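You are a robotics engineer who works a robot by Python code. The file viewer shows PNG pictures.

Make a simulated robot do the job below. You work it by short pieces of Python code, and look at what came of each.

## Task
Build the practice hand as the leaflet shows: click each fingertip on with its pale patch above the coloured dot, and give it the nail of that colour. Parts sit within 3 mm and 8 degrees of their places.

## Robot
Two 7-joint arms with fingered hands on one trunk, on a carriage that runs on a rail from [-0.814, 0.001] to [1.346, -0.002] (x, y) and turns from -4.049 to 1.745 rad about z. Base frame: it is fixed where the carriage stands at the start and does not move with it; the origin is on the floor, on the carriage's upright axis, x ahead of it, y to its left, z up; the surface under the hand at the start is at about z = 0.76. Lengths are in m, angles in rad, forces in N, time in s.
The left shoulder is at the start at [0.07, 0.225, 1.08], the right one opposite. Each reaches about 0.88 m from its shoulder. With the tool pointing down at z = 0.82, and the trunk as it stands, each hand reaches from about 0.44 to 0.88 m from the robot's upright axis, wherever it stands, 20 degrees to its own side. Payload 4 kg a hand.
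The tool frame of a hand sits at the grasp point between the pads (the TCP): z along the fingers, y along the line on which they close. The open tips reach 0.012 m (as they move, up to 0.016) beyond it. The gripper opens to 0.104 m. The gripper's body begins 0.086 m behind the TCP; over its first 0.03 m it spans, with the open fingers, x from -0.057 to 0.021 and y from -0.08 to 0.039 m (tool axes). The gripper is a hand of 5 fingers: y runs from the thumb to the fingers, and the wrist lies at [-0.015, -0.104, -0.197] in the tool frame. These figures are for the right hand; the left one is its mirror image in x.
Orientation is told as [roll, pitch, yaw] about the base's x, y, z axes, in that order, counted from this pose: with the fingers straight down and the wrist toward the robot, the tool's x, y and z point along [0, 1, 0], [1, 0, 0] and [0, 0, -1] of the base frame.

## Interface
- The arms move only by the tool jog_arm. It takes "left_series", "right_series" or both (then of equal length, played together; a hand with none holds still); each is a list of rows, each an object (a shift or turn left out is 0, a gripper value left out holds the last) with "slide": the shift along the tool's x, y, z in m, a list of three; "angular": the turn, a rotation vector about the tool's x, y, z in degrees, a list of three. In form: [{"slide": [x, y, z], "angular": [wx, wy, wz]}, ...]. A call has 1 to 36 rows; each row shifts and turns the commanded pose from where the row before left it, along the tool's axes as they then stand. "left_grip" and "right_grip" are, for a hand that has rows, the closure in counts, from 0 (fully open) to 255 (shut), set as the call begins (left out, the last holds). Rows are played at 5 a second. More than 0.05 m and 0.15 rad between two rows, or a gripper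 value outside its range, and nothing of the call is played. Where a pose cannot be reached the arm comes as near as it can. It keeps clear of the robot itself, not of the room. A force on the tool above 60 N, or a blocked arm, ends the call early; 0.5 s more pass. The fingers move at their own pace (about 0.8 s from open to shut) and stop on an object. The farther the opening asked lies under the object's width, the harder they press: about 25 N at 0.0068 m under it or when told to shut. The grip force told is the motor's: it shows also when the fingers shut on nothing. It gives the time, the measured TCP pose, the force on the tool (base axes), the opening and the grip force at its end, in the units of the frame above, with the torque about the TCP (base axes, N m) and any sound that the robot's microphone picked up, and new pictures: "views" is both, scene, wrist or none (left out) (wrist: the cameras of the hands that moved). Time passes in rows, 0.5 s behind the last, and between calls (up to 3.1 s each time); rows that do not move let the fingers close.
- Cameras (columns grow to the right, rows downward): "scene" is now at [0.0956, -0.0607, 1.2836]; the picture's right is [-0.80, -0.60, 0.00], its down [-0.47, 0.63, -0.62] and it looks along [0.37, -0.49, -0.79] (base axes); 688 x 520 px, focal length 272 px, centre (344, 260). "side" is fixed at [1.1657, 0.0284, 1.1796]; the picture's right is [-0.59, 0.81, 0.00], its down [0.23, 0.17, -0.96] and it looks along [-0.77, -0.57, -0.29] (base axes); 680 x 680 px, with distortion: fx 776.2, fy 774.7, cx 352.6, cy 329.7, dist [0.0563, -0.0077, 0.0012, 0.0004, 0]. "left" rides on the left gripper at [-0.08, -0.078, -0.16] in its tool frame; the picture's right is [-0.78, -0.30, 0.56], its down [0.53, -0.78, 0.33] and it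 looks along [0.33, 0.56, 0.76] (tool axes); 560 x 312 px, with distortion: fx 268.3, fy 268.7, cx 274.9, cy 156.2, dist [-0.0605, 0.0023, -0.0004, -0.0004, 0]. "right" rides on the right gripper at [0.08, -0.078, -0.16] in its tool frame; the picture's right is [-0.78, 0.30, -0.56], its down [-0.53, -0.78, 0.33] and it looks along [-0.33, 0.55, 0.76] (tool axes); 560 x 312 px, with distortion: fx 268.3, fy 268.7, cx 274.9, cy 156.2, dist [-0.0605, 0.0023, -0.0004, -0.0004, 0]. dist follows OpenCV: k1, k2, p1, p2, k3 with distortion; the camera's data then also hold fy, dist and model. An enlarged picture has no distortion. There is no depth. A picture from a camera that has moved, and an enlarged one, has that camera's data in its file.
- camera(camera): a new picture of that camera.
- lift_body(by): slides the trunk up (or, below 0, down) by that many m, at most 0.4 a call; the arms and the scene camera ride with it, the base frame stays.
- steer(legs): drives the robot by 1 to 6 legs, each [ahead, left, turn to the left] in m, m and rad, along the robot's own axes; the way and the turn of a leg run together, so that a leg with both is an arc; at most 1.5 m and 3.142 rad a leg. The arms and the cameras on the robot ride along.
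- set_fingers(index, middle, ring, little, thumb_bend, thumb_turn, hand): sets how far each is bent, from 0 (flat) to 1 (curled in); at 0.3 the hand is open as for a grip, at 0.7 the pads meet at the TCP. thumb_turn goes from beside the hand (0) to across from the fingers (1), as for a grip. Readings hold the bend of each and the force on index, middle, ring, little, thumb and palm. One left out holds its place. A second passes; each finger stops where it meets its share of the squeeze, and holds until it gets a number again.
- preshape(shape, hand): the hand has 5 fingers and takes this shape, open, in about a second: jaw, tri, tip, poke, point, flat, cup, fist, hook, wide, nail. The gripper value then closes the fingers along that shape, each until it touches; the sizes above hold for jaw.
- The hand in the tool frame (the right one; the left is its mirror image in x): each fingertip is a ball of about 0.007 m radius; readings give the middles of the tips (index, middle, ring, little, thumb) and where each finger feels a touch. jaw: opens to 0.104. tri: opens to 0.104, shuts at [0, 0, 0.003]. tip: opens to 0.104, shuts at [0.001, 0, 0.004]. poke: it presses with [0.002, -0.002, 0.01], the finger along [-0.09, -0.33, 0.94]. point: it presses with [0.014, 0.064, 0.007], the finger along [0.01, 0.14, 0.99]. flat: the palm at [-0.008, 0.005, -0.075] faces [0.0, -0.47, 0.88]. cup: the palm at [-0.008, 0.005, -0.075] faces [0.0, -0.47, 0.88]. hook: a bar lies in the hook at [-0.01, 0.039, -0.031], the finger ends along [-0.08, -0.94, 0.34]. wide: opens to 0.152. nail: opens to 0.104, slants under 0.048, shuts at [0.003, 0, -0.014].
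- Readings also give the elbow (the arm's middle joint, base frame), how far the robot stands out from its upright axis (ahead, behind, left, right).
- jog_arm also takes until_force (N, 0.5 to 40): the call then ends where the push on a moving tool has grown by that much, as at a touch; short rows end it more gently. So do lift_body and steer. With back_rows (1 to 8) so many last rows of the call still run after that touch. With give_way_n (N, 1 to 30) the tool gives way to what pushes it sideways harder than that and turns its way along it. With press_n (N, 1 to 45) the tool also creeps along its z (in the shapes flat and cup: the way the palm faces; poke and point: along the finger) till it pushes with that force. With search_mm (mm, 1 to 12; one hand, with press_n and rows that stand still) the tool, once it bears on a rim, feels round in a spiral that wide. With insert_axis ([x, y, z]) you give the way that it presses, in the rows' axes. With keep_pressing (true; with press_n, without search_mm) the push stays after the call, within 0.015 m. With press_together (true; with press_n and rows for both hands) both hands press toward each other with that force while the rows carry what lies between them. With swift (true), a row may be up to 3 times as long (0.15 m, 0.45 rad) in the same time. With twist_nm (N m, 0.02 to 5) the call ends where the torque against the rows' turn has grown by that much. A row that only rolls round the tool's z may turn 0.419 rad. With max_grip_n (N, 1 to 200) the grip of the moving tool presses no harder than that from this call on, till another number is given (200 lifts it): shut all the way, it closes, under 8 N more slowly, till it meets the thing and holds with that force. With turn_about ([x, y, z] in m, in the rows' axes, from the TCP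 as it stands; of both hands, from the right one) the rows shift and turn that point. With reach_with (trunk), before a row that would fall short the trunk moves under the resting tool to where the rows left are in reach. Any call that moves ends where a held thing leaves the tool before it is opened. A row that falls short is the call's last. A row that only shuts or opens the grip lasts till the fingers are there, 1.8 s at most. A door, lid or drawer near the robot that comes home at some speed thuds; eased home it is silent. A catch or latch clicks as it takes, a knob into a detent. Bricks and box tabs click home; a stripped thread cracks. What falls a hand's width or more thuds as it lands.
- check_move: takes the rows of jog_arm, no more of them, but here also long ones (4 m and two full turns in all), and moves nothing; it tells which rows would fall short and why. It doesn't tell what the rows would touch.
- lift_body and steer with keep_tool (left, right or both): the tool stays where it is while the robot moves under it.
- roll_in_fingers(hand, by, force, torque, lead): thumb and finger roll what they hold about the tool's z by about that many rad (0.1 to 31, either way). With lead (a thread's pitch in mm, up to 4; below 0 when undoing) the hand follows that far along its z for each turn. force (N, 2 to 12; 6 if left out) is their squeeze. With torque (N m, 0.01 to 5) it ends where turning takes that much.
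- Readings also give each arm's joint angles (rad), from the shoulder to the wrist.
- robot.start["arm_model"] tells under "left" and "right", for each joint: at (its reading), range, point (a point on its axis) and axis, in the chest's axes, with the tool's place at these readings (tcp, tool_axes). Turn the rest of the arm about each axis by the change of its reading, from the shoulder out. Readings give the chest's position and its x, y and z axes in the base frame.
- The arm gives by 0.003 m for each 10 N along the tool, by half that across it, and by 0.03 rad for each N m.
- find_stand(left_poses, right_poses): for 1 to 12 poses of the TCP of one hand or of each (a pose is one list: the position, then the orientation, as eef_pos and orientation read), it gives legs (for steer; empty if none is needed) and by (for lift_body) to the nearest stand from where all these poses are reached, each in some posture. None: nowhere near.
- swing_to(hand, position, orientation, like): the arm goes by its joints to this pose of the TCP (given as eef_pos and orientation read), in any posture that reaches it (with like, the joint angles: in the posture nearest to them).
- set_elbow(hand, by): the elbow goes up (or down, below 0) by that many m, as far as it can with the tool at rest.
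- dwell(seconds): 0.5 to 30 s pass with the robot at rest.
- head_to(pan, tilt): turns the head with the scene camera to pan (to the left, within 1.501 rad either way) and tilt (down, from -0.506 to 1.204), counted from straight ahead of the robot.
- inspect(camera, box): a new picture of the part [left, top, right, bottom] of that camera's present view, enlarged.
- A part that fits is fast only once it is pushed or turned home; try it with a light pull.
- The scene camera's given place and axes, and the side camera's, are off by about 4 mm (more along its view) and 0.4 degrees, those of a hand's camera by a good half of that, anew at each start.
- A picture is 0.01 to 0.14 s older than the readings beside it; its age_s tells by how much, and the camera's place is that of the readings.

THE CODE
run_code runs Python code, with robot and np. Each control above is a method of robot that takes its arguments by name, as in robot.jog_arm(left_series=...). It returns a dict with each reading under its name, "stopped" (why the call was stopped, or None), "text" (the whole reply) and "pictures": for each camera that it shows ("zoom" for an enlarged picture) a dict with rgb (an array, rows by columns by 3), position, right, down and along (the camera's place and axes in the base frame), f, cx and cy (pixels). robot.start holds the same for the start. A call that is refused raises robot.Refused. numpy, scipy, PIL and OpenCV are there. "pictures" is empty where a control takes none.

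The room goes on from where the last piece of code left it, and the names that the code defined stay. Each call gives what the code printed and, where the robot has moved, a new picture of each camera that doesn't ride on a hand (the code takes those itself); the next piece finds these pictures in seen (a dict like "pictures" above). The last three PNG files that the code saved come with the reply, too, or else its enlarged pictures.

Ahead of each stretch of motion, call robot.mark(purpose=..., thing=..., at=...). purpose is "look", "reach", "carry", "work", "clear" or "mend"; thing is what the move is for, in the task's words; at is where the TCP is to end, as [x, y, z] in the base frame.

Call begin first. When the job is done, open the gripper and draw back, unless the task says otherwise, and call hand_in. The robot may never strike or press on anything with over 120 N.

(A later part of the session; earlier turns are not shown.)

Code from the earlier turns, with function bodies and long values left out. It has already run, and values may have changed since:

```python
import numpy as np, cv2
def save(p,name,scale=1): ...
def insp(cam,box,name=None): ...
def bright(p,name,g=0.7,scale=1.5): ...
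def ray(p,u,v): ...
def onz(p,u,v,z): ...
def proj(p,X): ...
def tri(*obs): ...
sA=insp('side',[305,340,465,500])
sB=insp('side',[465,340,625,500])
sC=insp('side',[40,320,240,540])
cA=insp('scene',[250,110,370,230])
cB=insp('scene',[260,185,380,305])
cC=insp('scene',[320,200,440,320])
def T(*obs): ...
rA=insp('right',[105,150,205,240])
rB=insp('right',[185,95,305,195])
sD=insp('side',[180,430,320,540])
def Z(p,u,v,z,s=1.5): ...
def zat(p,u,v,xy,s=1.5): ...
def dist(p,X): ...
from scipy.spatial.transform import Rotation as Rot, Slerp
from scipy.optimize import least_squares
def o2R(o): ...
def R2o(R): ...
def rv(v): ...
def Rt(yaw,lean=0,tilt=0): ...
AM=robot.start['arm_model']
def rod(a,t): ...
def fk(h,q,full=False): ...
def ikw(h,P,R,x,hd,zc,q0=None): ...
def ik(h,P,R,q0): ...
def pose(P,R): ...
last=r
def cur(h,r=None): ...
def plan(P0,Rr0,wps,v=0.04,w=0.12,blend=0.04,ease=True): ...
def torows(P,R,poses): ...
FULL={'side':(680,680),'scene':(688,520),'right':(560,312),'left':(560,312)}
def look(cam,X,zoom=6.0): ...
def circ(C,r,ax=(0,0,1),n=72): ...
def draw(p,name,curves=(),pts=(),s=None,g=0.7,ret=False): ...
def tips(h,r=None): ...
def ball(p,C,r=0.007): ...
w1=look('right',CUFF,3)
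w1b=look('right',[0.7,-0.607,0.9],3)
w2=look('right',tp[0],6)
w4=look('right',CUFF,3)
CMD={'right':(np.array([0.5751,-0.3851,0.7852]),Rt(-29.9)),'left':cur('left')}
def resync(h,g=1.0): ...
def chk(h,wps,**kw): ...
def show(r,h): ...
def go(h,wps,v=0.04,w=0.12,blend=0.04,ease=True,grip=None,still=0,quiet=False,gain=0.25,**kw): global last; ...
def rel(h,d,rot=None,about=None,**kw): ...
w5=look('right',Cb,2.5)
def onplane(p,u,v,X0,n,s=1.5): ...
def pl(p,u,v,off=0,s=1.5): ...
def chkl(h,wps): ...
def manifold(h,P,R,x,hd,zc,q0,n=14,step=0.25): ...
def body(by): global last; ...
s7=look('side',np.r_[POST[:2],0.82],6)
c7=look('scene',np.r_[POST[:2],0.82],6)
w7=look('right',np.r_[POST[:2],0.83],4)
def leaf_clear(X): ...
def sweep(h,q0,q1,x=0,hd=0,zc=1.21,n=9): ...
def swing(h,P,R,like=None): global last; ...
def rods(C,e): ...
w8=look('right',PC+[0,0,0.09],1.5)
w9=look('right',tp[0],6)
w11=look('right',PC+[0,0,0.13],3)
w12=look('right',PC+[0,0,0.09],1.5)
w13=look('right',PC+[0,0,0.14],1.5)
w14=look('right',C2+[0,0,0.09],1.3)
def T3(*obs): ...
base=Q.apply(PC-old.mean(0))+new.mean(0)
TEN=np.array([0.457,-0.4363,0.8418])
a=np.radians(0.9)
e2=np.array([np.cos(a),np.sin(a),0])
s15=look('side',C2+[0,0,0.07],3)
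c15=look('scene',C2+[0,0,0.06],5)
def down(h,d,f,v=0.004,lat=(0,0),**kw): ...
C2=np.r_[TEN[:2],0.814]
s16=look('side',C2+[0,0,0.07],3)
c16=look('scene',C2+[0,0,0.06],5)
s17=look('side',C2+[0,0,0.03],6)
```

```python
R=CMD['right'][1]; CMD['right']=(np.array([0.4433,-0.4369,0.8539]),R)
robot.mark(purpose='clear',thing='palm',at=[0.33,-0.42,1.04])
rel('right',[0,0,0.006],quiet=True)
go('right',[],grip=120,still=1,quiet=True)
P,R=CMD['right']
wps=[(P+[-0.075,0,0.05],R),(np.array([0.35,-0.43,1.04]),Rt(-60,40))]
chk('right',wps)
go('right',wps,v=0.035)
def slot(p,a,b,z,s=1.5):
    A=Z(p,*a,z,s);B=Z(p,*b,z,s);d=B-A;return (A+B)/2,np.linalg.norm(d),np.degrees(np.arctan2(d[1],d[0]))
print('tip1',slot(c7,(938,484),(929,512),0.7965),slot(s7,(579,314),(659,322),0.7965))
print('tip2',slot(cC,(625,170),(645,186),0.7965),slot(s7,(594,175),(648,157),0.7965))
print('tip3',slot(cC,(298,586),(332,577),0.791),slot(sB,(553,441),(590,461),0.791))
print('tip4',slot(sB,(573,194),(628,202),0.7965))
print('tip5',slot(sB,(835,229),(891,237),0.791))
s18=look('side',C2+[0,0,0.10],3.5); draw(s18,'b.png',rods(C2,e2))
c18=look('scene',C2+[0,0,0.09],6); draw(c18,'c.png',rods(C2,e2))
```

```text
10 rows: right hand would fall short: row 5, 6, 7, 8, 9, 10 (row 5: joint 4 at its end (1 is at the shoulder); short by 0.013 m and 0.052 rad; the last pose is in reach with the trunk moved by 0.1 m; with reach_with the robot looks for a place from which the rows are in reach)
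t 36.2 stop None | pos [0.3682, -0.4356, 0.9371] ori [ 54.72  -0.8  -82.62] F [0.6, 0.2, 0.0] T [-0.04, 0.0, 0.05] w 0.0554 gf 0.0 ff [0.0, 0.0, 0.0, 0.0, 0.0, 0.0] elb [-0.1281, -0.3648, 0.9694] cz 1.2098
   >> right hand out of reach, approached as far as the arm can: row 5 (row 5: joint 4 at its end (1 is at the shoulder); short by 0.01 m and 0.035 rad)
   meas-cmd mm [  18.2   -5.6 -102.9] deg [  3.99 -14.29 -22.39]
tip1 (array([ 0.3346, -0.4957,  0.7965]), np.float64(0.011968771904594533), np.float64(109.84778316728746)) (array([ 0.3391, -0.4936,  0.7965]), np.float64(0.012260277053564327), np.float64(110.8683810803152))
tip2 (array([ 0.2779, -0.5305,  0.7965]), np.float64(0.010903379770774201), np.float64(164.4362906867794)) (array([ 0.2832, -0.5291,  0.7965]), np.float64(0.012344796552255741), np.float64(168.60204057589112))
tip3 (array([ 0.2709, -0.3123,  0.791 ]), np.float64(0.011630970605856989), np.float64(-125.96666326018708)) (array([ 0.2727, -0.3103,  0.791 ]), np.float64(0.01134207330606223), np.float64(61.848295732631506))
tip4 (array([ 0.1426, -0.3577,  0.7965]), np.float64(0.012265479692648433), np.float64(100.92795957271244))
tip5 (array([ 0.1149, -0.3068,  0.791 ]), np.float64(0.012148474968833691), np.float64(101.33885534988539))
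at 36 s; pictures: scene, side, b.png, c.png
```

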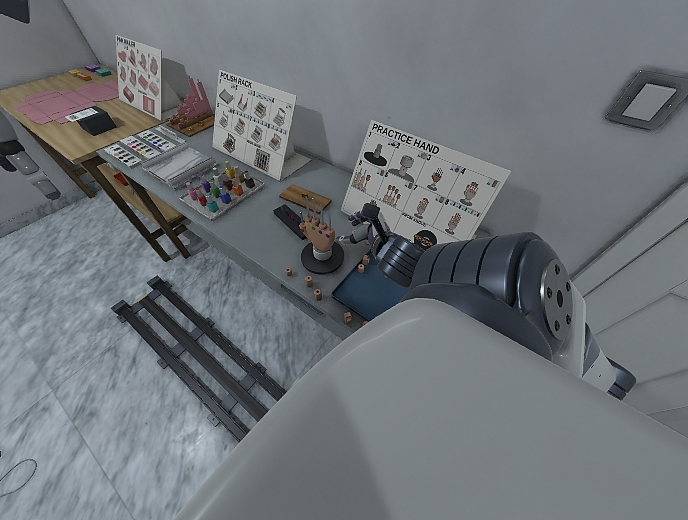

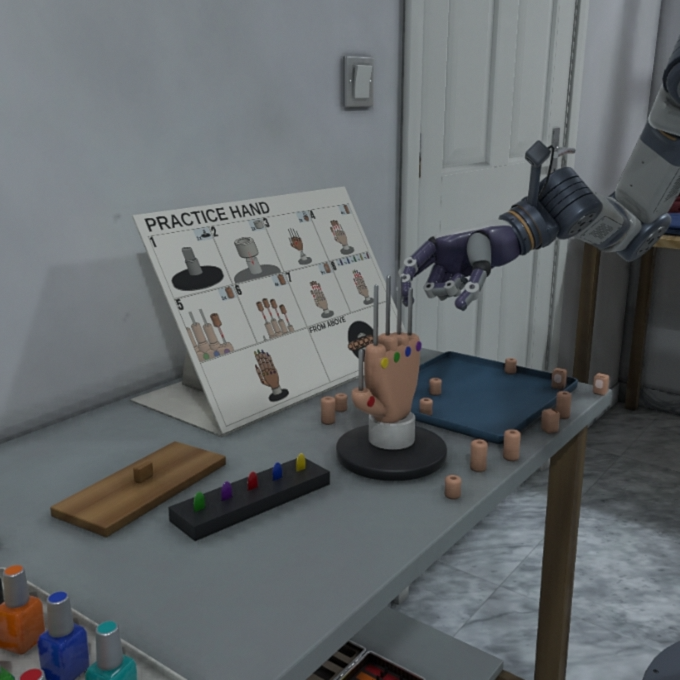

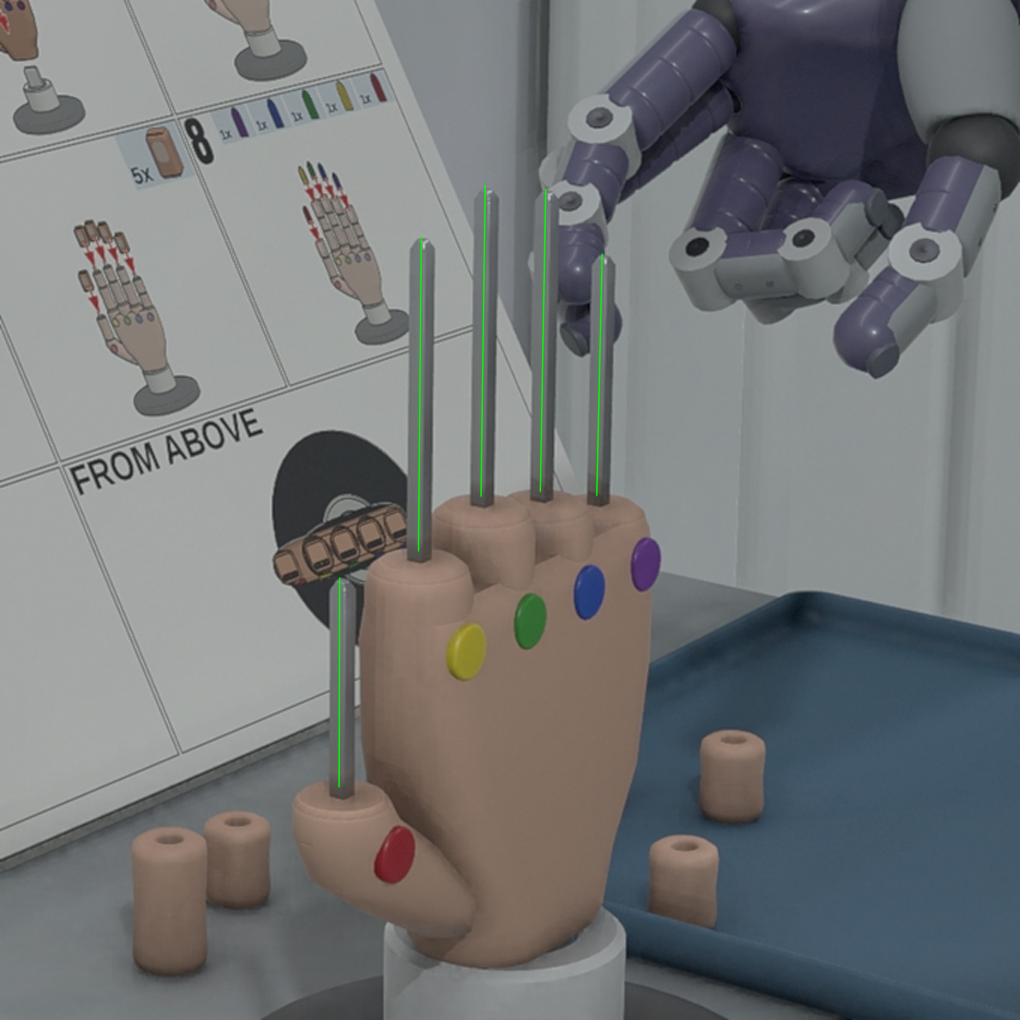

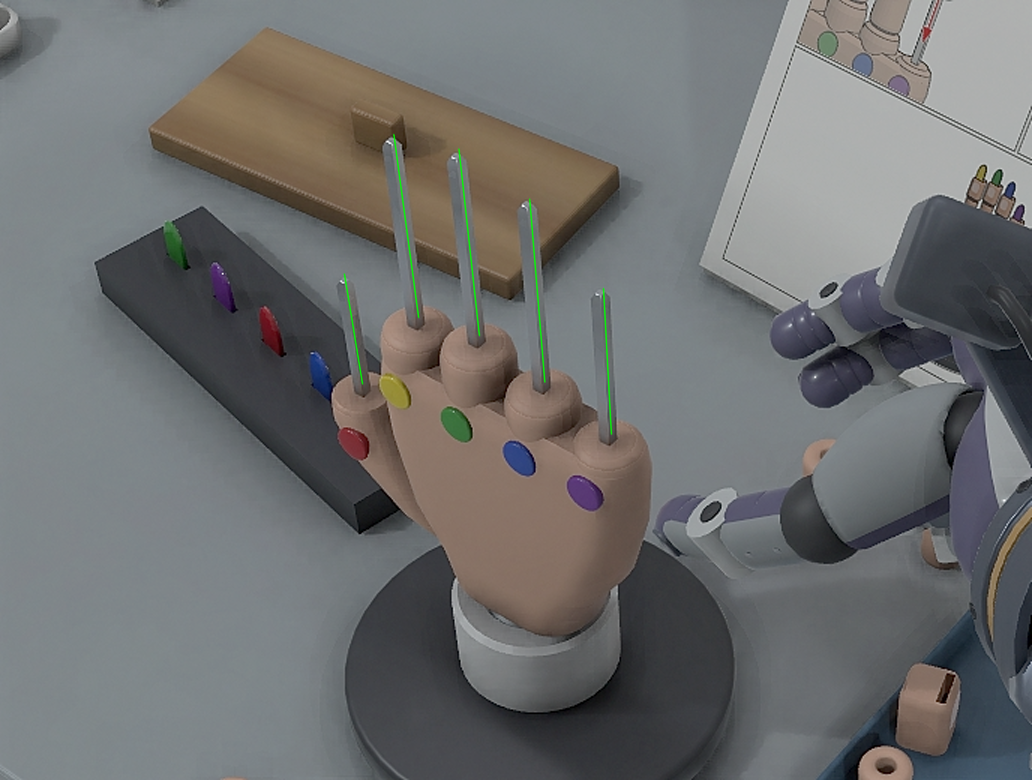

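```python
import time
SEED={'right':[[0.2,0.7,0.2,1.5,0.1,-0.8,1.7],[-0.5,1.7,0.15,2.1,0.8,-1.0,1.5],[0.105,1.367,0.731,1.969,1.477,-1.805,0.264]],
      'left':[[0.2,0.7,-0.2,1.5,-0.1,-0.8,-1.7],[-0.5,1.7,-0.15,2.1,-0.8,-1.0,-1.5],[0.105,1.367,-0.731,1.969,-1.477,-1.805,-0.264],[1.581,-0.005,-0.981,1.297,0.766,-1.847,0.984]]}
def ik2(h,P,R,q0):
    q,e,m=ik(h,P,R,q0); rg=np.array(AM[h]['range'])
    for it in range(5):
        p,r,pts,axs=fk(h,q,True); J=np.vstack([np.cross(axs,p-pts).T,0.3*axs.T]); er=np.r_[P-p,0.3*Rot.from_matrix(R@r.T).as_rotvec()]
        q=q+J.T@np.linalg.solve(J@J.T+1e-6*np.eye(6),er)
    return q,np.linalg.norm(er),np.min(np.minimum(q-rg[:,0],rg[:,1]-q))
def best(h,P,R,x,hd,zc):
    Rc=rv([0,0,np.radians(hd)]); c=np.array([x,0,zc]); b=(-9,None,None)
    for s in SEED[h][:3]:
        q,e,m=ik2(h,Rc.T@(np.array(P)-c),Rc.T@R,s)
        if e<0.002 and m>b[0]: b=(m,q,Rc@fk(h,q,True)[2][3]+c)
    return b
# mirror check of the left arm
print(fk('left',SEED['left'][0])[0],fk('right',SEED['right'][0])[0])
NEED=[('Lrod','left',[0.45,-0.436,1.04],-89),('Lthumb','left',[0.522,-0.435,0.90],-89),('Lnail','left',[0.696,-0.507,0.795],-102),('Ll3','left',[0.376,-0.32,0.79],-90),('Ll4','left',[0.2226,-0.318,0.79],-110),('Ls5','left',[0.1185,-0.443,0.785],-110),('Lt5','left',[0.109,-0.308,0.787],-169),
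('Lt1','left',[0.34,-0.494,0.792],20),('Lt2s','left',[0.282,-0.526,0.792],-14),('Lmid','left',[0.469,-0.436,1.03],-179),('Lt3','left',[0.275,-0.315,0.787],-33),
('Rt1','right',[0.34,-0.494,0.792],20),('Rt2','right',[0.282,-0.526,0.792],76),('Rrod','right',[0.45,-0.436,1.02],-89)]
t0=time.time()
for x,hd,zc in [(0.0,-45,1.3),(0.1,-60,1.3),(0.2,-60,1.3),(0.1,-90,1.3),(0.2,-75,1.3),(0.2,-90,1.3),(0.3,-90,1.3),(0.2,-75,1.38)]:
    print(x,hd,zc,' '.join('%s:%s'%(n,('%.2f'%b[0] if b[0]>-1 else 'X')) for n,h,P,y in NEED for b in [best(h,P,Rt(y),x,hd,zc)]))
print(time.time()-t0)
```

```text
[ 0.6234  0.5496 -0.347 ] [ 0.6292 -0.6092 -0.2699]
0.0 -45 1.3 Lrod:0.83 Lthumb:0.75 Lnail:X Ll3:0.89 Ll4:0.75 Ls5:0.32 Lt5:0.51 Lt1:X Lt2s:X Lmid:X Lt3:0.48 Rt1:0.84 Rt2:0.49 Rrod:0.41
0.1 -60 1.3 Lrod:0.59 Lthumb:0.87 Lnail:X Ll3:0.61 Ll4:0.63 Ls5:0.37 Lt5:0.56 Lt1:0.02 Lt2s:0.05 Lmid:0.55 Lt3:0.39 Rt1:0.77 Rt2:0.53 Rrod:0.33
0.2 -60 1.3 Lrod:0.51 Lthumb:0.73 Lnail:0.70 Ll3:0.60 Ll4:0.57 Ls5:0.12 Lt5:0.32 Lt1:X Lt2s:X Lmid:0.66 Lt3:0.24 Rt1:1.01 Rt2:0.59 Rrod:0.42
0.1 -90 1.3 Lrod:0.20 Lthumb:0.52 Lnail:0.86 Ll3:0.37 Ll4:0.38 Ls5:0.75 Lt5:0.58 Lt1:0.15 Lt2s:0.29 Lmid:0.66 Lt3:0.44 Rt1:X Rt2:X Rrod:-0.32
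0.2 -75 1.3 Lrod:0.29 Lthumb:0.52 Lnail:1.06 Ll3:0.46 Ll4:0.60 Ls5:0.36 Lt5:0.53 Lt1:0.21 Lt2s:0.17 Lmid:0.72 Lt3:0.28 Rt1:0.69 Rt2:0.42 Rrod:0.29
0.2 -90 1.3 Lrod:0.09 Lthumb:0.36 Lnail:1.22 Ll3:0.35 Ll4:0.48 Ls5:0.59 Lt5:0.73 Lt1:0.04 Lt2s:0.19 Lmid:0.60 Lt3:0.31 Rt1:0.31 Rt2:X Rrod:0.03
0.3 -90 1.3 Lrod:0.11 Lthumb:0.29 Lnail:0.97 Ll3:0.44 Ll4:0.58 Ls5:0.32 Lt5:0.47 Lt1:-0.00 Lt2s:0.22 Lmid:0.51 Lt3:0.17 Rt1:0.59 Rt2:X Rrod:0.30
0.2 -75 1.38 Lrod:0.38 Lthumb:0.70 Lnail:0.70 Ll3:0.73 Ll4:0.69 Ls5:0.29 Lt5:0.48 Lt1:X Lt2s:X Lmid:0.78 Lt3:0.35 Rt1:0.55 Rt2:X Rrod:0.31
16.08670449256897
at 36 s; pictures: none, as the robot has not moved
```

```python
for x,hd,zc in [(0.18,-70,1.3),(0.16,-70,1.28)]:
    print(x,hd,zc)
    for n,h,P,y in NEED:
        b=best(h,P,Rt(y),x,hd,zc); print('  ',n,round(b[0],2),None if b[1] is None else np.round(b[1],2),b[2])
r=robot.find_stand(left_poses=[pose(np.array(P),Rt(y)) for n,h,P,y in NEED if n in('Lrod','Lthumb','Lnail','Ll3','Ll4','Ls5','Lt5')],right_poses=[pose(np.array(P),Rt(y)) for n,h,P,y in NEED if h=='right']); print(r['text'])
```

```text
0.18 -70 1.3
   Lrod 0.37 [ 1.3   0.81 -1.47  2.14  0.8  -1.25  1.08] [ 0.7165 -0.1346  1.2362]
   Lthumb 0.61 [ 0.59  0.81 -0.97  1.91  0.55 -1.06  0.65] [ 0.6861 -0.0473  1.1018]
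   Lnail 0.89 [ 0.63  0.52 -0.54  0.92  1.11 -0.84 -0.69] [ 0.6299 -0.1133  1.0666]
   Ll3 0.5 [ 0.08  0.57 -0.97  2.01 -0.07 -1.08  0.8 ] [0.5875 0.0371 1.0073]
   Ll4 0.61 [ 0.17  0.31 -1.21  1.9  -0.08 -1.12  0.61] [ 0.5178 -0.0187  0.9765]
   Ls5 0.33 [ 0.61 -0.07 -1.48  1.35  0.12 -1.03  0.87] [ 0.4408 -0.1859  1.0233]
   Lt5 0.51 [ 0.49  0.11 -1.42  1.6   0.74 -0.96 -0.4 ] [ 0.4881 -0.1365  1.0018]
   Lt1 0.14 [ 0.96 -0.26 -1.59  0.66  0.74 -1.76  2.62] [ 0.4064 -0.2733  1.1129]
   Lt2s 0.1 [ 0.88 -0.31 -1.53  0.74  0.38 -1.62  2.18] [ 0.3854 -0.2612  1.0977]
   Lmid 0.68 [ 1.23  0.73 -1.29  1.58  1.9  -1.33 -1.14] [ 0.7007 -0.1549  1.2165]
   Lt3 0.3 [ 1.12 -0.09 -2.24  1.71 -2.4   1.7  -0.34] [ 0.4725 -0.2845  1.141 ]
   Rt1 0.75 [ 0.74  0.35 -1.14  1.2   1.39 -0.97 -1.05] [-0.0236 -0.3898  1.0661]
   Rt2 0.51 [ 1.02  0.14 -1.44  0.6   1.77 -1.5  -2.19] [ 0.0656 -0.4255  1.1248]
   Rrod 0.33 [ 1.61 -0.07 -1.86  1.61  1.02 -1.58  2.08] [ 0.1476 -0.4459  1.3079]
0.16 -70 1.28
   Lrod 0.37 [ 1.35  0.87 -1.46  2.14  0.88 -1.23  1.02] [ 0.7053 -0.1211  1.2304]
   Lthumb 0.59 [ 0.62  0.85 -0.94  1.92  0.63 -1.06  0.61] [ 0.6763 -0.0423  1.0949]
   Lnail 0.88 [ 0.66  0.54 -0.52  0.91  1.14 -0.88 -0.71] [ 0.619  -0.1148  1.0561]
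   Ll3 0.44 [ 0.13  0.65 -0.98  2.08  0.   -1.1   0.82] [0.5929 0.0331 1.0034]
   Ll4 0.53 [ 0.18  0.36 -1.17  1.98 -0.03 -1.15  0.57] [ 0.5137 -0.0153  0.9617]
   Ls5 0.39 [ 0.63 -0.01 -1.47  1.45  0.16 -1.08  0.85] [ 0.4434 -0.187   1.0072]
   Lt5 0.57 [ 0.52  0.17 -1.41  1.69  0.77 -1.   -0.38] [ 0.489  -0.1372  0.9881]
   Lt1 0.23 [ 1.05 -0.17 -1.71  0.81  0.92 -1.78  2.68] [ 0.4213 -0.2842  1.1124]
   Lt2s 0.19 [ 0.95 -0.22 -1.59  0.89  0.48 -1.67  2.21] [ 0.3997 -0.2701  1.0879]
   Lmid 0.64 [ 1.28  0.76 -1.3   1.56  1.95 -1.36 -1.17] [ 0.6875 -0.1498  1.2109]
   Lt3 0.31 [ 1.2  -0.06 -2.25  1.81 -2.37  1.7  -0.31] [ 0.4693 -0.2924  1.1444]
   Rt1 0.73 [ 0.8   0.33 -1.17  1.21  1.39 -0.98 -0.99] [-0.0313 -0.3991  1.0558]
   Rt2 0.49 [ 1.06  0.11 -1.45  0.61  1.79 -1.51 -2.15] [ 0.0565 -0.4286  1.115 ]
   Rrod 0.29 [ 1.65 -0.12 -1.83  1.54  1.07 -1.58  2.04] [ 0.1421 -0.4374  1.3003]
legs: [[0.1517, -0.0003, 0.0], [0.0, 0.0, -1.047]]
by: 0.0
at 36 s; pictures: scene, side
```

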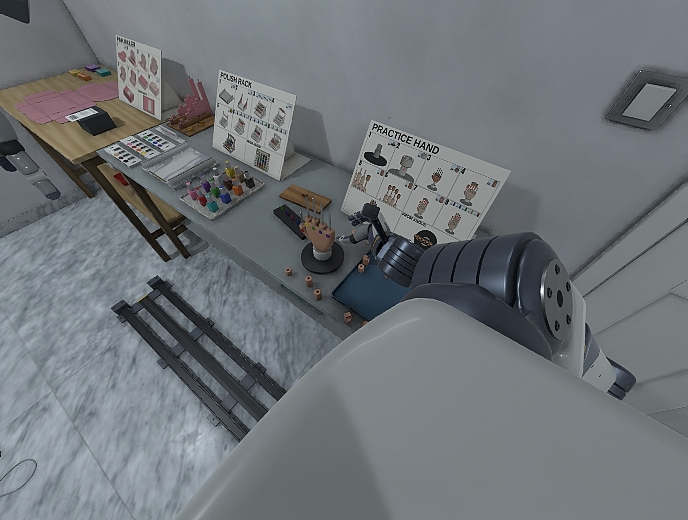

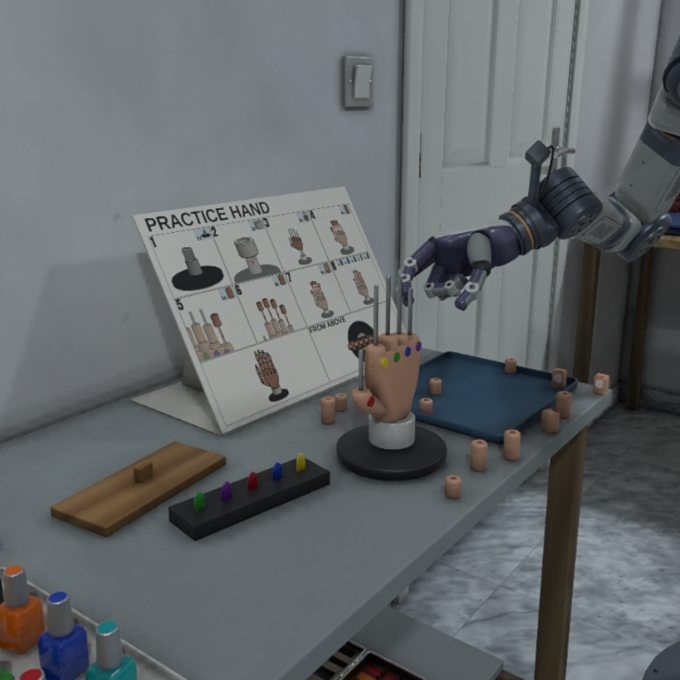

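```python
L={'long1':[0.4251,-0.5568,0.797],'long2':[0.4244,-0.3382,0.797],'long3':[0.3763,-0.320,0.797],'long4':[0.2226,-0.3183,0.797]}
robot.mark(purpose='reach',thing='long finger segment',at=[0.4244,-0.3382,0.79])
body(0.06)
a=np.radians(65)
last=robot.steer(legs=[[0,0,-float(a)-0.003],[0.16*float(np.cos(a)),0.16*float(np.sin(a)),0]])
for h in CMD: resync(h,1.0)
print(last['text'])
```

```text
None [0.0016, -0.0008, 1.2697] [0.3675, -0.4362, 0.9963] [0.6182, -0.0597, 1.2565]
time: 42.2
left_eef_pos: [0.3571, -0.59, 1.2552]
left_orientation: [-0.003, 0.001, -1.151]
left_contact_force: [-0.2, 0.4, -0.5]
left_wrist_torque: [-0.02, 0.0, 0.04]
left_gripper_width: 0.1034
left_gripper_force: 0.0
left_shape: jaw
left_bend: [0.3, 0.3, 0.3, 0.3, 0.3, 0.97]
left_finger forces: [0.0, 0.1, 0.1, 0.1, 0.0, 0.0]
left_fingertips: [[-0.0061, 0.0576, 0.0033], [0.0111, 0.0584, 0.0041], [0.028, 0.0603, 0.0001], [0.0437, 0.0576, -0.0189], [0.0005, -0.0588, 0.0025]]
left_joint angles: [1.581, -0.007, -0.977, 1.293, 0.763, -1.85, 0.981]
left_elbow: [0.5139, -0.2925, 1.2792]
right_eef_pos: [-0.0864, -0.5131, 0.998]
right_orientation: [0.955, -0.018, -2.597]
right_contact_force: [1.0, -0.1, 0.3]
right_wrist_torque: [0.01, 0.01, 0.02]
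right_gripper_width: 0.0554
right_gripper_force: 0.1
right_shape: tri
right_bend: [0.48, 0.49, 0.95, 0.96, 0.5, 1.0]
right_finger forces: [0.0, 0.0, 0.1, 0.0, 0.0, 0.0]
right_fingertips: [[0.007, 0.0354, 0.0032], [-0.0094, 0.0346, 0.0038], [-0.0247, -0.007, -0.0563], [-0.0365, -0.008, -0.0616], [0.0006, -0.036, 0.0031]]
right_joint angles: [-0.745, 0.394, 0.456, 2.512, -0.141, -0.998, 1.983]
right_elbow: [-0.2228, -0.0315, 1.0289]
trunk travel left (down, up): [-0.764, 0.176]
robot x, y, heading: [0.1607, 0.0001, -1.158]
stands out: [0.694, 0.602, 1.335, 1.142]
chest position: [0.1632, -0.0018, 1.2688]
chest axes: [[0.4055, -0.9141, -0.0008], [0.9141, 0.4055, -0.0016], [0.0017, -0.0001, 1.0]]
head pan, tilt: [-0.927, 0.906]
at 42 s; pictures: scene, side
```

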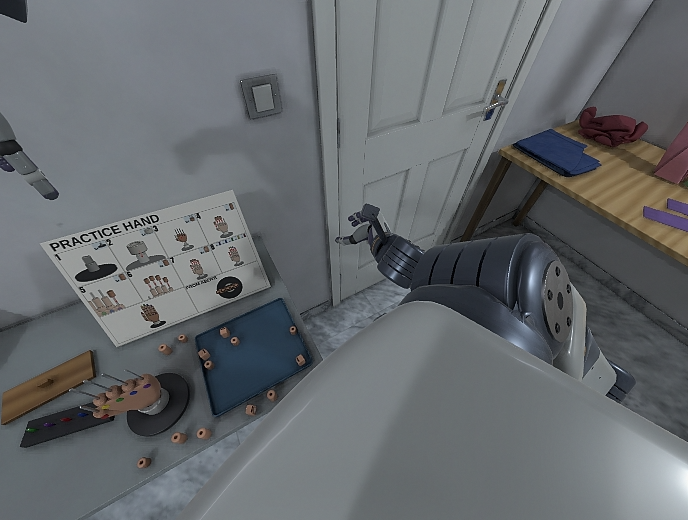

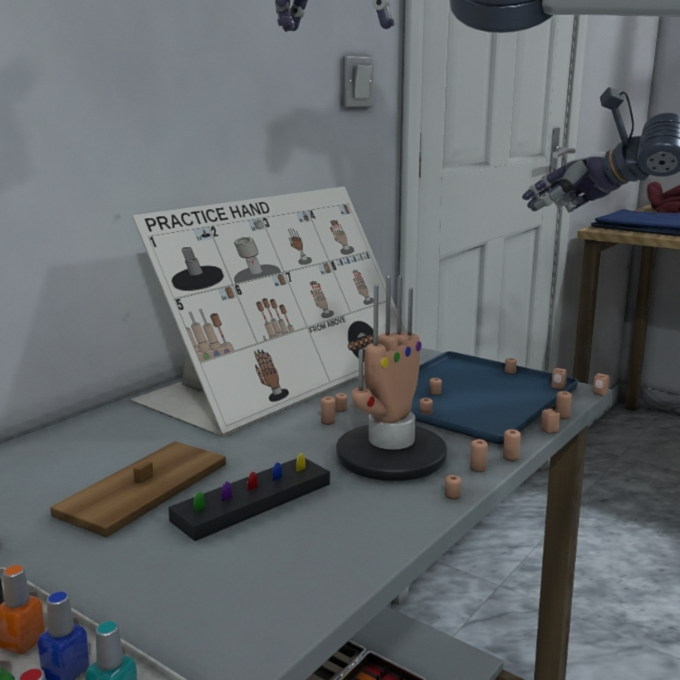

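```python
robot.mark(purpose='look',thing='practice hand',at=[0.357,-0.59,1.255])
last=robot.head_to(pan=0.1,tilt=0.95)
d1=look('scene',[0.19,-0.39,0.79],4); draw(d1,'a.png')
d2=look('scene',[0.38,-0.43,0.82],4); draw(d2,'b.png')
l0=look('left',[0.4,-0.5,0.8],1); draw(l0,'c.png')
```

```text
at 44 s; pictures: scene, side, a.png, b.png, c.png
```

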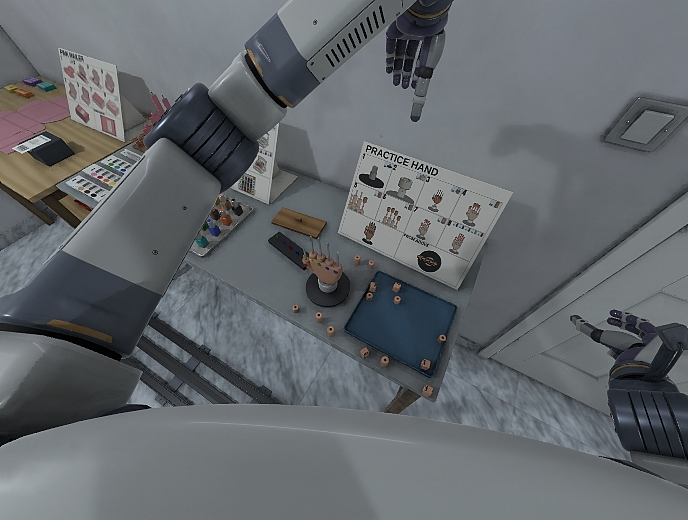

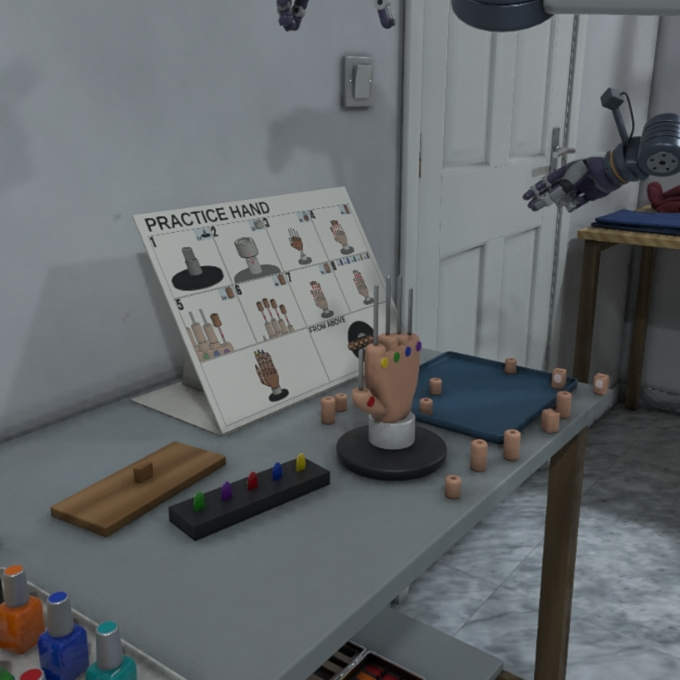

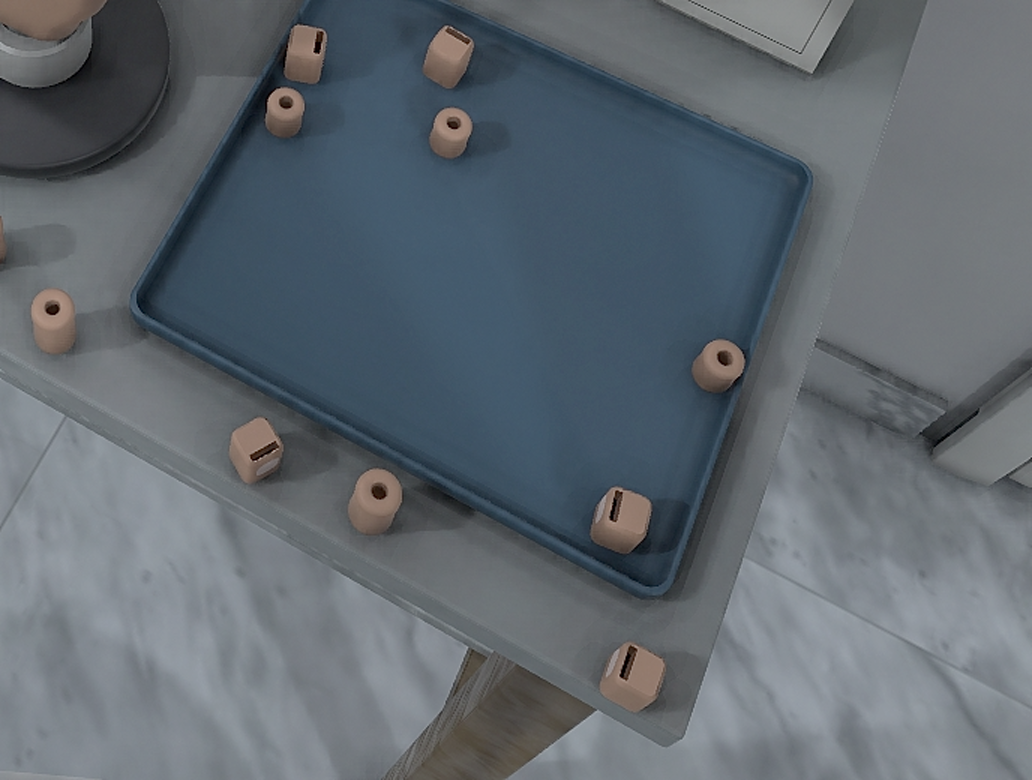

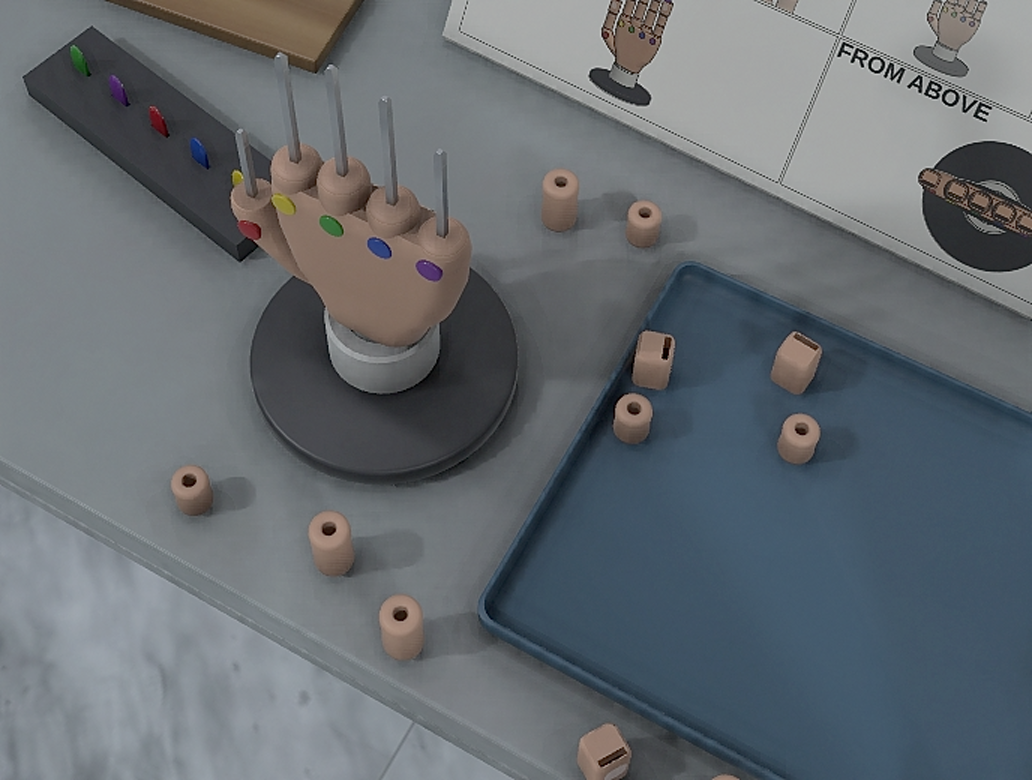

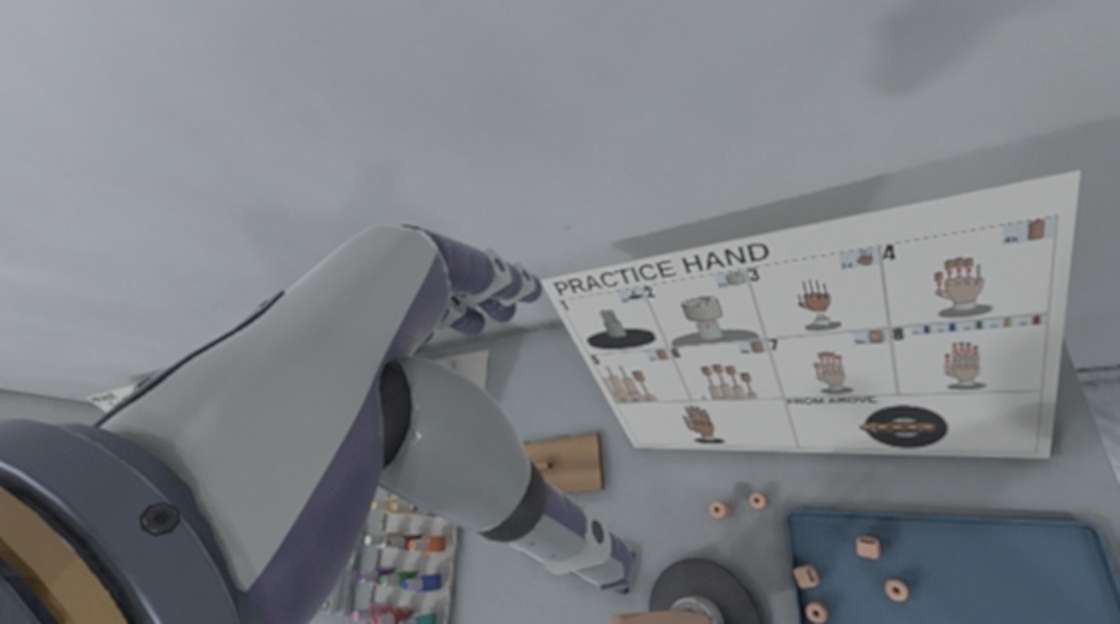

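```python
for p in (sA,sB,sC,sD): p['cam']='side'
for p in (cA,cB,cC): p['cam']='scene'
for p in (rA,rB): p['cam']='right'; p['st']={k:v for k,v in robot.start.items() if k not in('pictures','text')}
OBS=[]
def ob(p,items,sig=1.5):
    s=2 if p['rgb'].shape[1]==560 else 1.5
    for n,(u,v) in items.items(): OBS.append((p,(u+0.5)/s,(v+0.5)/s,n,sig/s))
ob(sA,{'long1':(146,374),'short1':(229,353),'short2':(772,383),'short3':(832,253),'short4':(942,879),'cuff0':(406,906),'ten':(555,349)})
ob(sB,{'long2':(95,653),'long3':(306,589),'long4':(636,339),'short5':(298,124),'sl4a':(573,194),'sl4b':(628,202),'sl5a':(835,229),'sl5b':(891,237)})
ob(cB,{'long1':(752,91),'short1':(849,138),'short2':(800,323),'short3':(1003,366),'short4':(255,351),'long2':(406,404),'long3':(474,498),'long4':(842,730),'cuff0':(210,169),'ten':(502,131)})
ob(c7,{'long1':(815,263),'short1':(935,321),'short2':(871,576),'short4':(211,606),'long2':(395,682),'ten':(511,342)})
ob(d1,{'short2':(286,103),'short3':(453,124),'long3':(52,308),'long4':(379,491),'short5':(725,358),'sl4a':(613,520),'sl4b':(620,493),'sl5a':(623,677),'sl5b':(632,648)})
ob(d2,{'long1':(561,181),'short1':(646,213),'short2':(634,408),'short3':(802,429),'short4':(189,481),'long2':(329,529),'long3':(400,614),'r0':(241,131),'r1':(281,57),'r2':(331,68),'r3':(386,100),'r4':(440,152),'d0':(250,230),'d1':(284,204),'d2':(331,226),'d3':(379,248),'d4':(429,270)})
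ob(s18,{'r0':(343,579),'r1':(422,240),'r2':(486,189),'r3':(547,189),'r4':(603,257),'d0':(395,854),'d1':(467,652),'d2':(530,621),'d3':(590,592),'d4':(646,563)})
ob(c18,{'r0':(344,279),'r1':(392,141),'r2':(457,155),'r3':(528,203),'r4':(600,293),'d0':(354,443),'d1':(395,391),'d2':(456,424),'d3':(519,458),'d4':(585,493)})
ob(rA,{'long2':(84,174),'ten':(661,230)}); ob(rB,{'cuff0':(94,153)})
ob(w1,{'cuff0':(533,311)}); ob(w7,{'ten':(582,298)},3)
ob(sC,{'p0':(268,441),'p1':(342,110),'p2':(424,54),'p3':(506,50),'p4':(588,102),'pd0':(343,694),'pd1':(416,495),'pd2':(499,457),'pd3':(576,421),'pd4':(650,387)})
ob(cA,{'p0':(320,135),'p3':(430,26),'p4':(480,84),'pd0':(333,264),'pd1':(357,203),'pd2':(398,217),'pd3':(438,231),'pd4':(482,245)})
ob(w1b,{'p0':(336,224),'p1':(660,160),'p2':(739,247),'p3':(760,369),'p4':(703,520),'pd0':(127,352),'pd1':(270,361)})
ob(w11,{'p0':(364,360),'p1':(238,166),'p2':(338,152),'p3':(499,190),'p4':(721,285),'pd1':(514,499),'pd2':(627,524),'pd3':(748,549),'pd4':(880,577),'pd0':(521,552)},2)
# fingertip balls (index 0, middle 1) in the hand camera
ob(w2,{'@0':(505,303),'@1':(700,435)},8); ob(w9,{'@0':(549,310),'@1':(735,453)},8)
MOUNT={}
def campose(p): return np.array(p['position']),np.array([p['right'],p['down'],p['along']]).T
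def orth(M): u,s,v=np.linalg.svd(M); return u@v
def mount0(h):
    sg=1 if h=='right' else -1
    ps={tuple(p['position']):p for p in ALLP if p['cam']==h}.values()
    ts=[];Rs=[]
    for p in ps:
        P,R=cur(h,p['st']); c,Rc=campose(p); ts.append(R.T@(c-P)); Rs.append(R.T@Rc)
    return np.mean(ts,0),orth(np.mean(Rs,0))
ALLP=[rA,w1,w4,w5,w7,w8,w12,w13,w14,l0]
MOUNT['right']=mount0('right'); print(MOUNT['right'])
t,Rm=MOUNT['right']; Mx=np.diag([-1,1,1.])
MOUNT['left']=(np.array([-0.08,-0.078,-0.16]),orth(Mx@Rm@np.diag([-1,1,1.]))); MOUNT['right']=(np.array([0.08,-0.078,-0.16]),Rm); print(MOUNT['left'],mount0('left'))
def toolnom(p):
    h=p['cam']; P,R=cur(h,p['st']); c,Rc=campose(p); t,Rm=MOUNT[h]
    R2=orth(Rc@Rm.T); P2=c-R2@t
    return (P+P2)/2,orth(R+R2)
def skey(p): return (p['cam'],)+tuple(np.round(p['position'],4))
CAL={c:np.zeros(6) for c in FULL}; PTS={}; STA={}
def corrected(p,cal=None,sta=None):
    cam=p['cam']; d=(CAL if cal is None else cal)[cam]; s=(STA if sta is None else sta).get(skey(p),np.zeros(6)); q=dict(p)
    if cam in('left','right'):
        P,R=toolnom(p); P=P+s[:3]; R=rod3(s[3:])@R; t,Rm=MOUNT[cam]; c=P+R@(t+d[:3]); Rc=R@Rm@rod3(d[3:]); q['tool']=(P,R)
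    else:
        c,Rc=campose(p); Rc=orth(Rc); c=c+Rc@d[:3]+s[:3]; Rc=rod3(s[3:])@Rc@rod3(d[3:])
    q['position']=c; q['right'],q['down'],q['along']=Rc.T; return q
def rod3(v):
    t=np.linalg.norm(v); return np.eye(3) if t<1e-12 else rod(v/t,t)
def BA(verbose=True):
    names=sorted({o[3] for o in OBS if o[3][0]!='@'}); keys=sorted({skey(o[0]) for o in OBS if o[0]['cam']!='side'}); cams=list(FULL)
    pics={id(o[0]):o[0] for o in OBS}
    for n in names:
        if n not in PTS:
            oo=[(corrected(o[0]),o[1],o[2]) for o in OBS if o[3]==n]; PTS[n]=tri(*oo)[0] if len(oo)>1 else onz(*oo[0],0.79)
    x0=np.concatenate([CAL[c] for c in cams]+[STA.get(k,np.zeros(6)) for k in keys]+[PTS[n] for n in names])
    def un(x):
        cal={c:x[6*i:6*i+6] for i,c in enumerate(cams)}; o=24; sta={k:x[o+6*i:o+6*i+6] for i,k in enumerate(keys)}; o+=6*len(keys)
        return cal,sta,{n:x[o+3*i:o+3*i+3] for i,n in enumerate(names)}
    def f(x):
        cal,sta,pts=un(x); q={i:corrected(p,cal,sta) for i,p in pics.items()}; r=[]
        for p,u,v,n,sg in OBS:
            qq=q[id(p)]
            if n[0]=='@': h=p['cam']; X=qq['tool'][0]+qq['tool'][1]@np.array(p['st'][h+'_fingertips'][int(n[1])])
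            else: X=pts[n]
            r.append((proj(qq,X)-[u,v])/sg)
        for c in cams: r.append(cal[c]/(np.r_[[0.003]*3,[0.005]*3] if c in('side','scene') else np.r_[[0.0018]*3,[0.003]*3]))
        for k in keys: r.append(sta[k]/(np.r_[[0.0008]*3,[0.002]*3] if k[0]=='scene' else np.r_[[0.0006]*3,[0.0015]*3]))
        for n in names: r.append((pts[n]-PTS[n])/0.1)
        return np.concatenate(r)
    s=least_squares(f,x0,x_scale=0.001,loss='soft_l1',f_scale=2.0,max_nfev=15)
    cal,sta,pts=un(s.x); CAL.update(cal); STA.update(sta); PTS.update(pts)
    r=s.fun[:2*len(OBS)].reshape(-1,2)
    if verbose:
        print('rms',np.sqrt((r**2).mean()),'worst',[(OBS[i][0]['cam'],OBS[i][3],np.round(r[i],1)) for i in np.argsort(-np.abs(r).max(1))[:5]])
        for c in cams: print(c,np.round(CAL[c][:3]*1000,1),np.round(np.degrees(CAL[c][3:]),2))
t0=time.time(); BA(); print(time.time()-t0)
for n in sorted(PTS): print(n,PTS[n])
for k,v in STA.items(): print(k[0],np.round(v*1000,1))
```

```text
(array([ 0.0798, -0.0768, -0.1597]), array([[-0.7766, -0.5346, -0.3333],
       [ 0.2967, -0.777 ,  0.5551],
       [-0.5558,  0.3322,  0.7621]]))
(array([-0.08 , -0.078, -0.16 ]), array([[-0.7766,  0.5346,  0.3333],
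       [-0.2967, -0.777 ,  0.5551],
       [ 0.5558,  0.3322,  0.7621]])) (array([-0.0801, -0.0763, -0.1598]), array([[-0.7751,  0.5362,  0.3343],
       [-0.2979, -0.7766,  0.5551],
       [ 0.5572,  0.3307,  0.7617]]))
rms 2.57175490985375 worst [('scene', 'sl5b', array([-0.7, 21.6])), ('scene', 'sl5a', array([  0.6, -20.2])), ('scene', 'sl4b', array([-0.6, 19.3])), ('scene', 'sl4a', array([  0.5, -17.5])), ('side', 'sl4a', array([3.7, 0.5]))]
side [2.1 2.1 3.5] [-0.   -0.05 -0.14]
scene [-1.8  0.8 -4.5] [-0.11  0.09  0.17]
right [-1.4  1.8 -0.9] [ 0.09 -0.04 -0.1 ]
left [ 0.  0. -0.] [-0. -0.  0.]
11.69255781173706
cuff0 [ 0.5753 -0.3836  0.7943]
d0 [ 0.5172 -0.4223  0.8546]
d1 [ 0.4934 -0.4212  0.8926]
d2 [ 0.4692 -0.4214  0.8928]
d3 [ 0.4451 -0.4217  0.8929]
d4 [ 0.4207 -0.4224  0.893 ]
long1 [ 0.424  -0.556   0.7954]
long2 [ 0.4246 -0.3364  0.7955]
long3 [ 0.3766 -0.3182  0.7954]
long4 [ 0.2219 -0.317   0.7959]
p0 [ 0.7458 -0.6018  0.8717]
p1 [ 0.7181 -0.6044  0.9375]
p2 [ 0.6941 -0.607   0.9437]
p3 [ 0.6702 -0.6093  0.9386]
p4 [ 0.6464 -0.6118  0.9197]
pd0 [ 0.7408 -0.5911  0.8133]
pd1 [ 0.717  -0.5923  0.8513]
pd2 [ 0.6926 -0.5946  0.8513]
pd3 [ 0.6687 -0.597   0.8513]
pd4 [ 0.6446 -0.5996  0.8512]
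r0 [ 0.5213 -0.4331  0.9138]
r1 [ 0.4931 -0.4339  0.9792]
r2 [ 0.4692 -0.4344  0.9855]
r3 [ 0.4449 -0.4348  0.9809]
r4 [ 0.4214 -0.4351  0.9613]
short1 [ 0.3808 -0.5677  0.7834]
short2 [ 0.3347 -0.4611  0.7876]
short3 [ 0.2616 -0.4898  0.7876]
short4 [ 0.4972 -0.3289  0.7833]
short5 [ 0.1165 -0.4431  0.7877]
sl4a [ 0.1392 -0.3636  0.7936]
sl4b [ 0.1333 -0.3546  0.7923]
sl5a [ 0.1155 -0.3122  0.7896]
sl5b [ 0.1089 -0.3026  0.7882]
ten [ 0.4568 -0.4348  0.8404]
right [ 0.1  0.1 -0.   0.2  0.1 -0.1]
right [-0.4  0.2 -0.1  0.1  0.2  0. ]
right [ 0.1  0.2 -0.1  0.  -0.1  0.1]
right [ 0.5 -0.9  0.4 -0.1 -0.3  0.5]
scene [-0.   0.4  0.3  0.5 -0.2 -1.1]
scene [ 0.  -0.  -0.1  0.2  0.1 -0.2]
scene [ 0.  -0.1 -0.1 -0.2  0.2  0.5]
scene [-0.  -0.1  0.1 -0.1  0.   0.1]
at 44 s; pictures: none, as the robot has not moved
```

```python
sw={'sl4a':'sl4b','sl4b':'sl4a','sl5a':'sl5b','sl5b':'sl5a'}
OBS=[(p,u,v,sw[n] if (p is d1 and n in sw) else n,s) for p,u,v,n,s in OBS]
BA()
for n in ['sl4a','sl4b','sl5a','sl5b','short5','long4','long2','r0','r1','r2','r3','r4']: print(n,PTS[n])
_go=go
def go(h,wps,v=0.04,w=0.12,blend=0.04,ease=True,**kw):
    if wps:
        P,R=CMD[h]; rows=torows(P,R,plan(P,R,wps,v,w,blend,ease)); t=robot.check_move(**{h+'_series':rows})['text']
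        if 'every row is in reach' not in t: raise RuntimeError(t[:500])
    return _go(h,wps,v,w,blend,ease,**kw)
def cnt(wd): return int(round(255*(1-wd/0.104)))
last=robot.preshape(shape='tri',hand='left')
YAW=-88.85; RL=Rt(YAW)
X=PTS['long2']
robot.mark(purpose='reach',thing='long finger segment',at=[float(X[0]),float(X[1]),0.79])
go('left',[(np.array([0.415,-0.33,1.10]),RL),(np.r_[X[:2],0.825],RL)],v=0.045,blend=0.1,grip=cnt(0.036))
print(last['left_fingertips'],last['left_joint angles'])
def lk(cam,X,zoom=6.0): p=look(cam,X,zoom); q=corrected(p); q['raw']=p; return q
def seg(C,hh,r=0.009): return [circ(C,0.0034),circ(np.array(C)-[0,0,0.002],r),circ(np.array(C)-[0,0,hh-0.002],r)]
def tipsc(p,h):
    P,R=p['tool'] if 'tool' in p else cur(h); return P+np.array(last[h+'_fingertips'])[[0,1,4]]@R.T
a1=lk('left',X+[0,0,0.012],2.5); draw(a1,'a.png',seg(X,0.0345)+[ball(a1,t) for t in tipsc(a1,'left')],[X])
a2=lk('side',X+[0,0,0.015],6); draw(a2,'b.png',seg(X,0.0345)+[ball(a2,t) for t in tipsc(a1,'left')],[X])
```

```text
rms 0.34058800486141677 worst [('scene', 'short2', array([0. , 1.7])), ('right', '@0', array([-0.2,  1.5])), ('scene', 'r3', array([-0. , -1.1])), ('scene', 'pd3', array([1. , 0.3])), ('scene', 'd4', array([0.2, 0.9]))]
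side [2.2 2.1 2.5] [-0.06 -0.09 -0.12]
scene [-1.7  1.5 -4.7] [-0.1   0.09  0.19]
right [-1.6  2.1 -0.5] [ 0.09 -0.06 -0.1 ]
left [-0.  0.  0.] [-0. -0. -0.]
sl4a [ 0.1366 -0.3661  0.7911]
sl4b [ 0.1355 -0.3537  0.7916]
sl5a [ 0.1121 -0.3139  0.7869]
sl5b [ 0.1118 -0.3015  0.7877]
short5 [ 0.1161 -0.4436  0.786 ]
long4 [ 0.2218 -0.3172  0.7945]
long2 [ 0.4248 -0.3366  0.7943]
r0 [ 0.5215 -0.4334  0.9129]
r1 [ 0.4933 -0.4341  0.9784]
r2 [ 0.4694 -0.4346  0.9847]
r3 [ 0.4451 -0.4351  0.98  ]
r4 [ 0.4215 -0.4354  0.9604]
t 48.4 stop None | pos [0.4248, -0.3355, 0.8264] ori [  0.29   0.29 -88.81] F [-0.4, 0.0, -0.2] T [0.03, -0.02, 0.02] w 0.0364 gf 0.0 ff [0.0, 0.1, 0.0, 0.0, 0.1, 0.1] elb [0.6771, -0.0286, 1.0907] cz 1.27
   meas-cmd mm [-0.   1.1  1.4] deg [ 0.29 -0.28  0.04]
[[-0.0091, 0.0245, 0.0046], [0.0089, 0.0253, 0.0049], [0.025, -0.0078, -0.0551], [0.0373, -0.0079, -0.0621], [-0.0001, -0.0262, 0.0027]] [0.73, 0.826, -1.487, 2.119, 0.22, -1.079, 1.124]
at 48 s; pictures: scene, side, a.png, b.png
```

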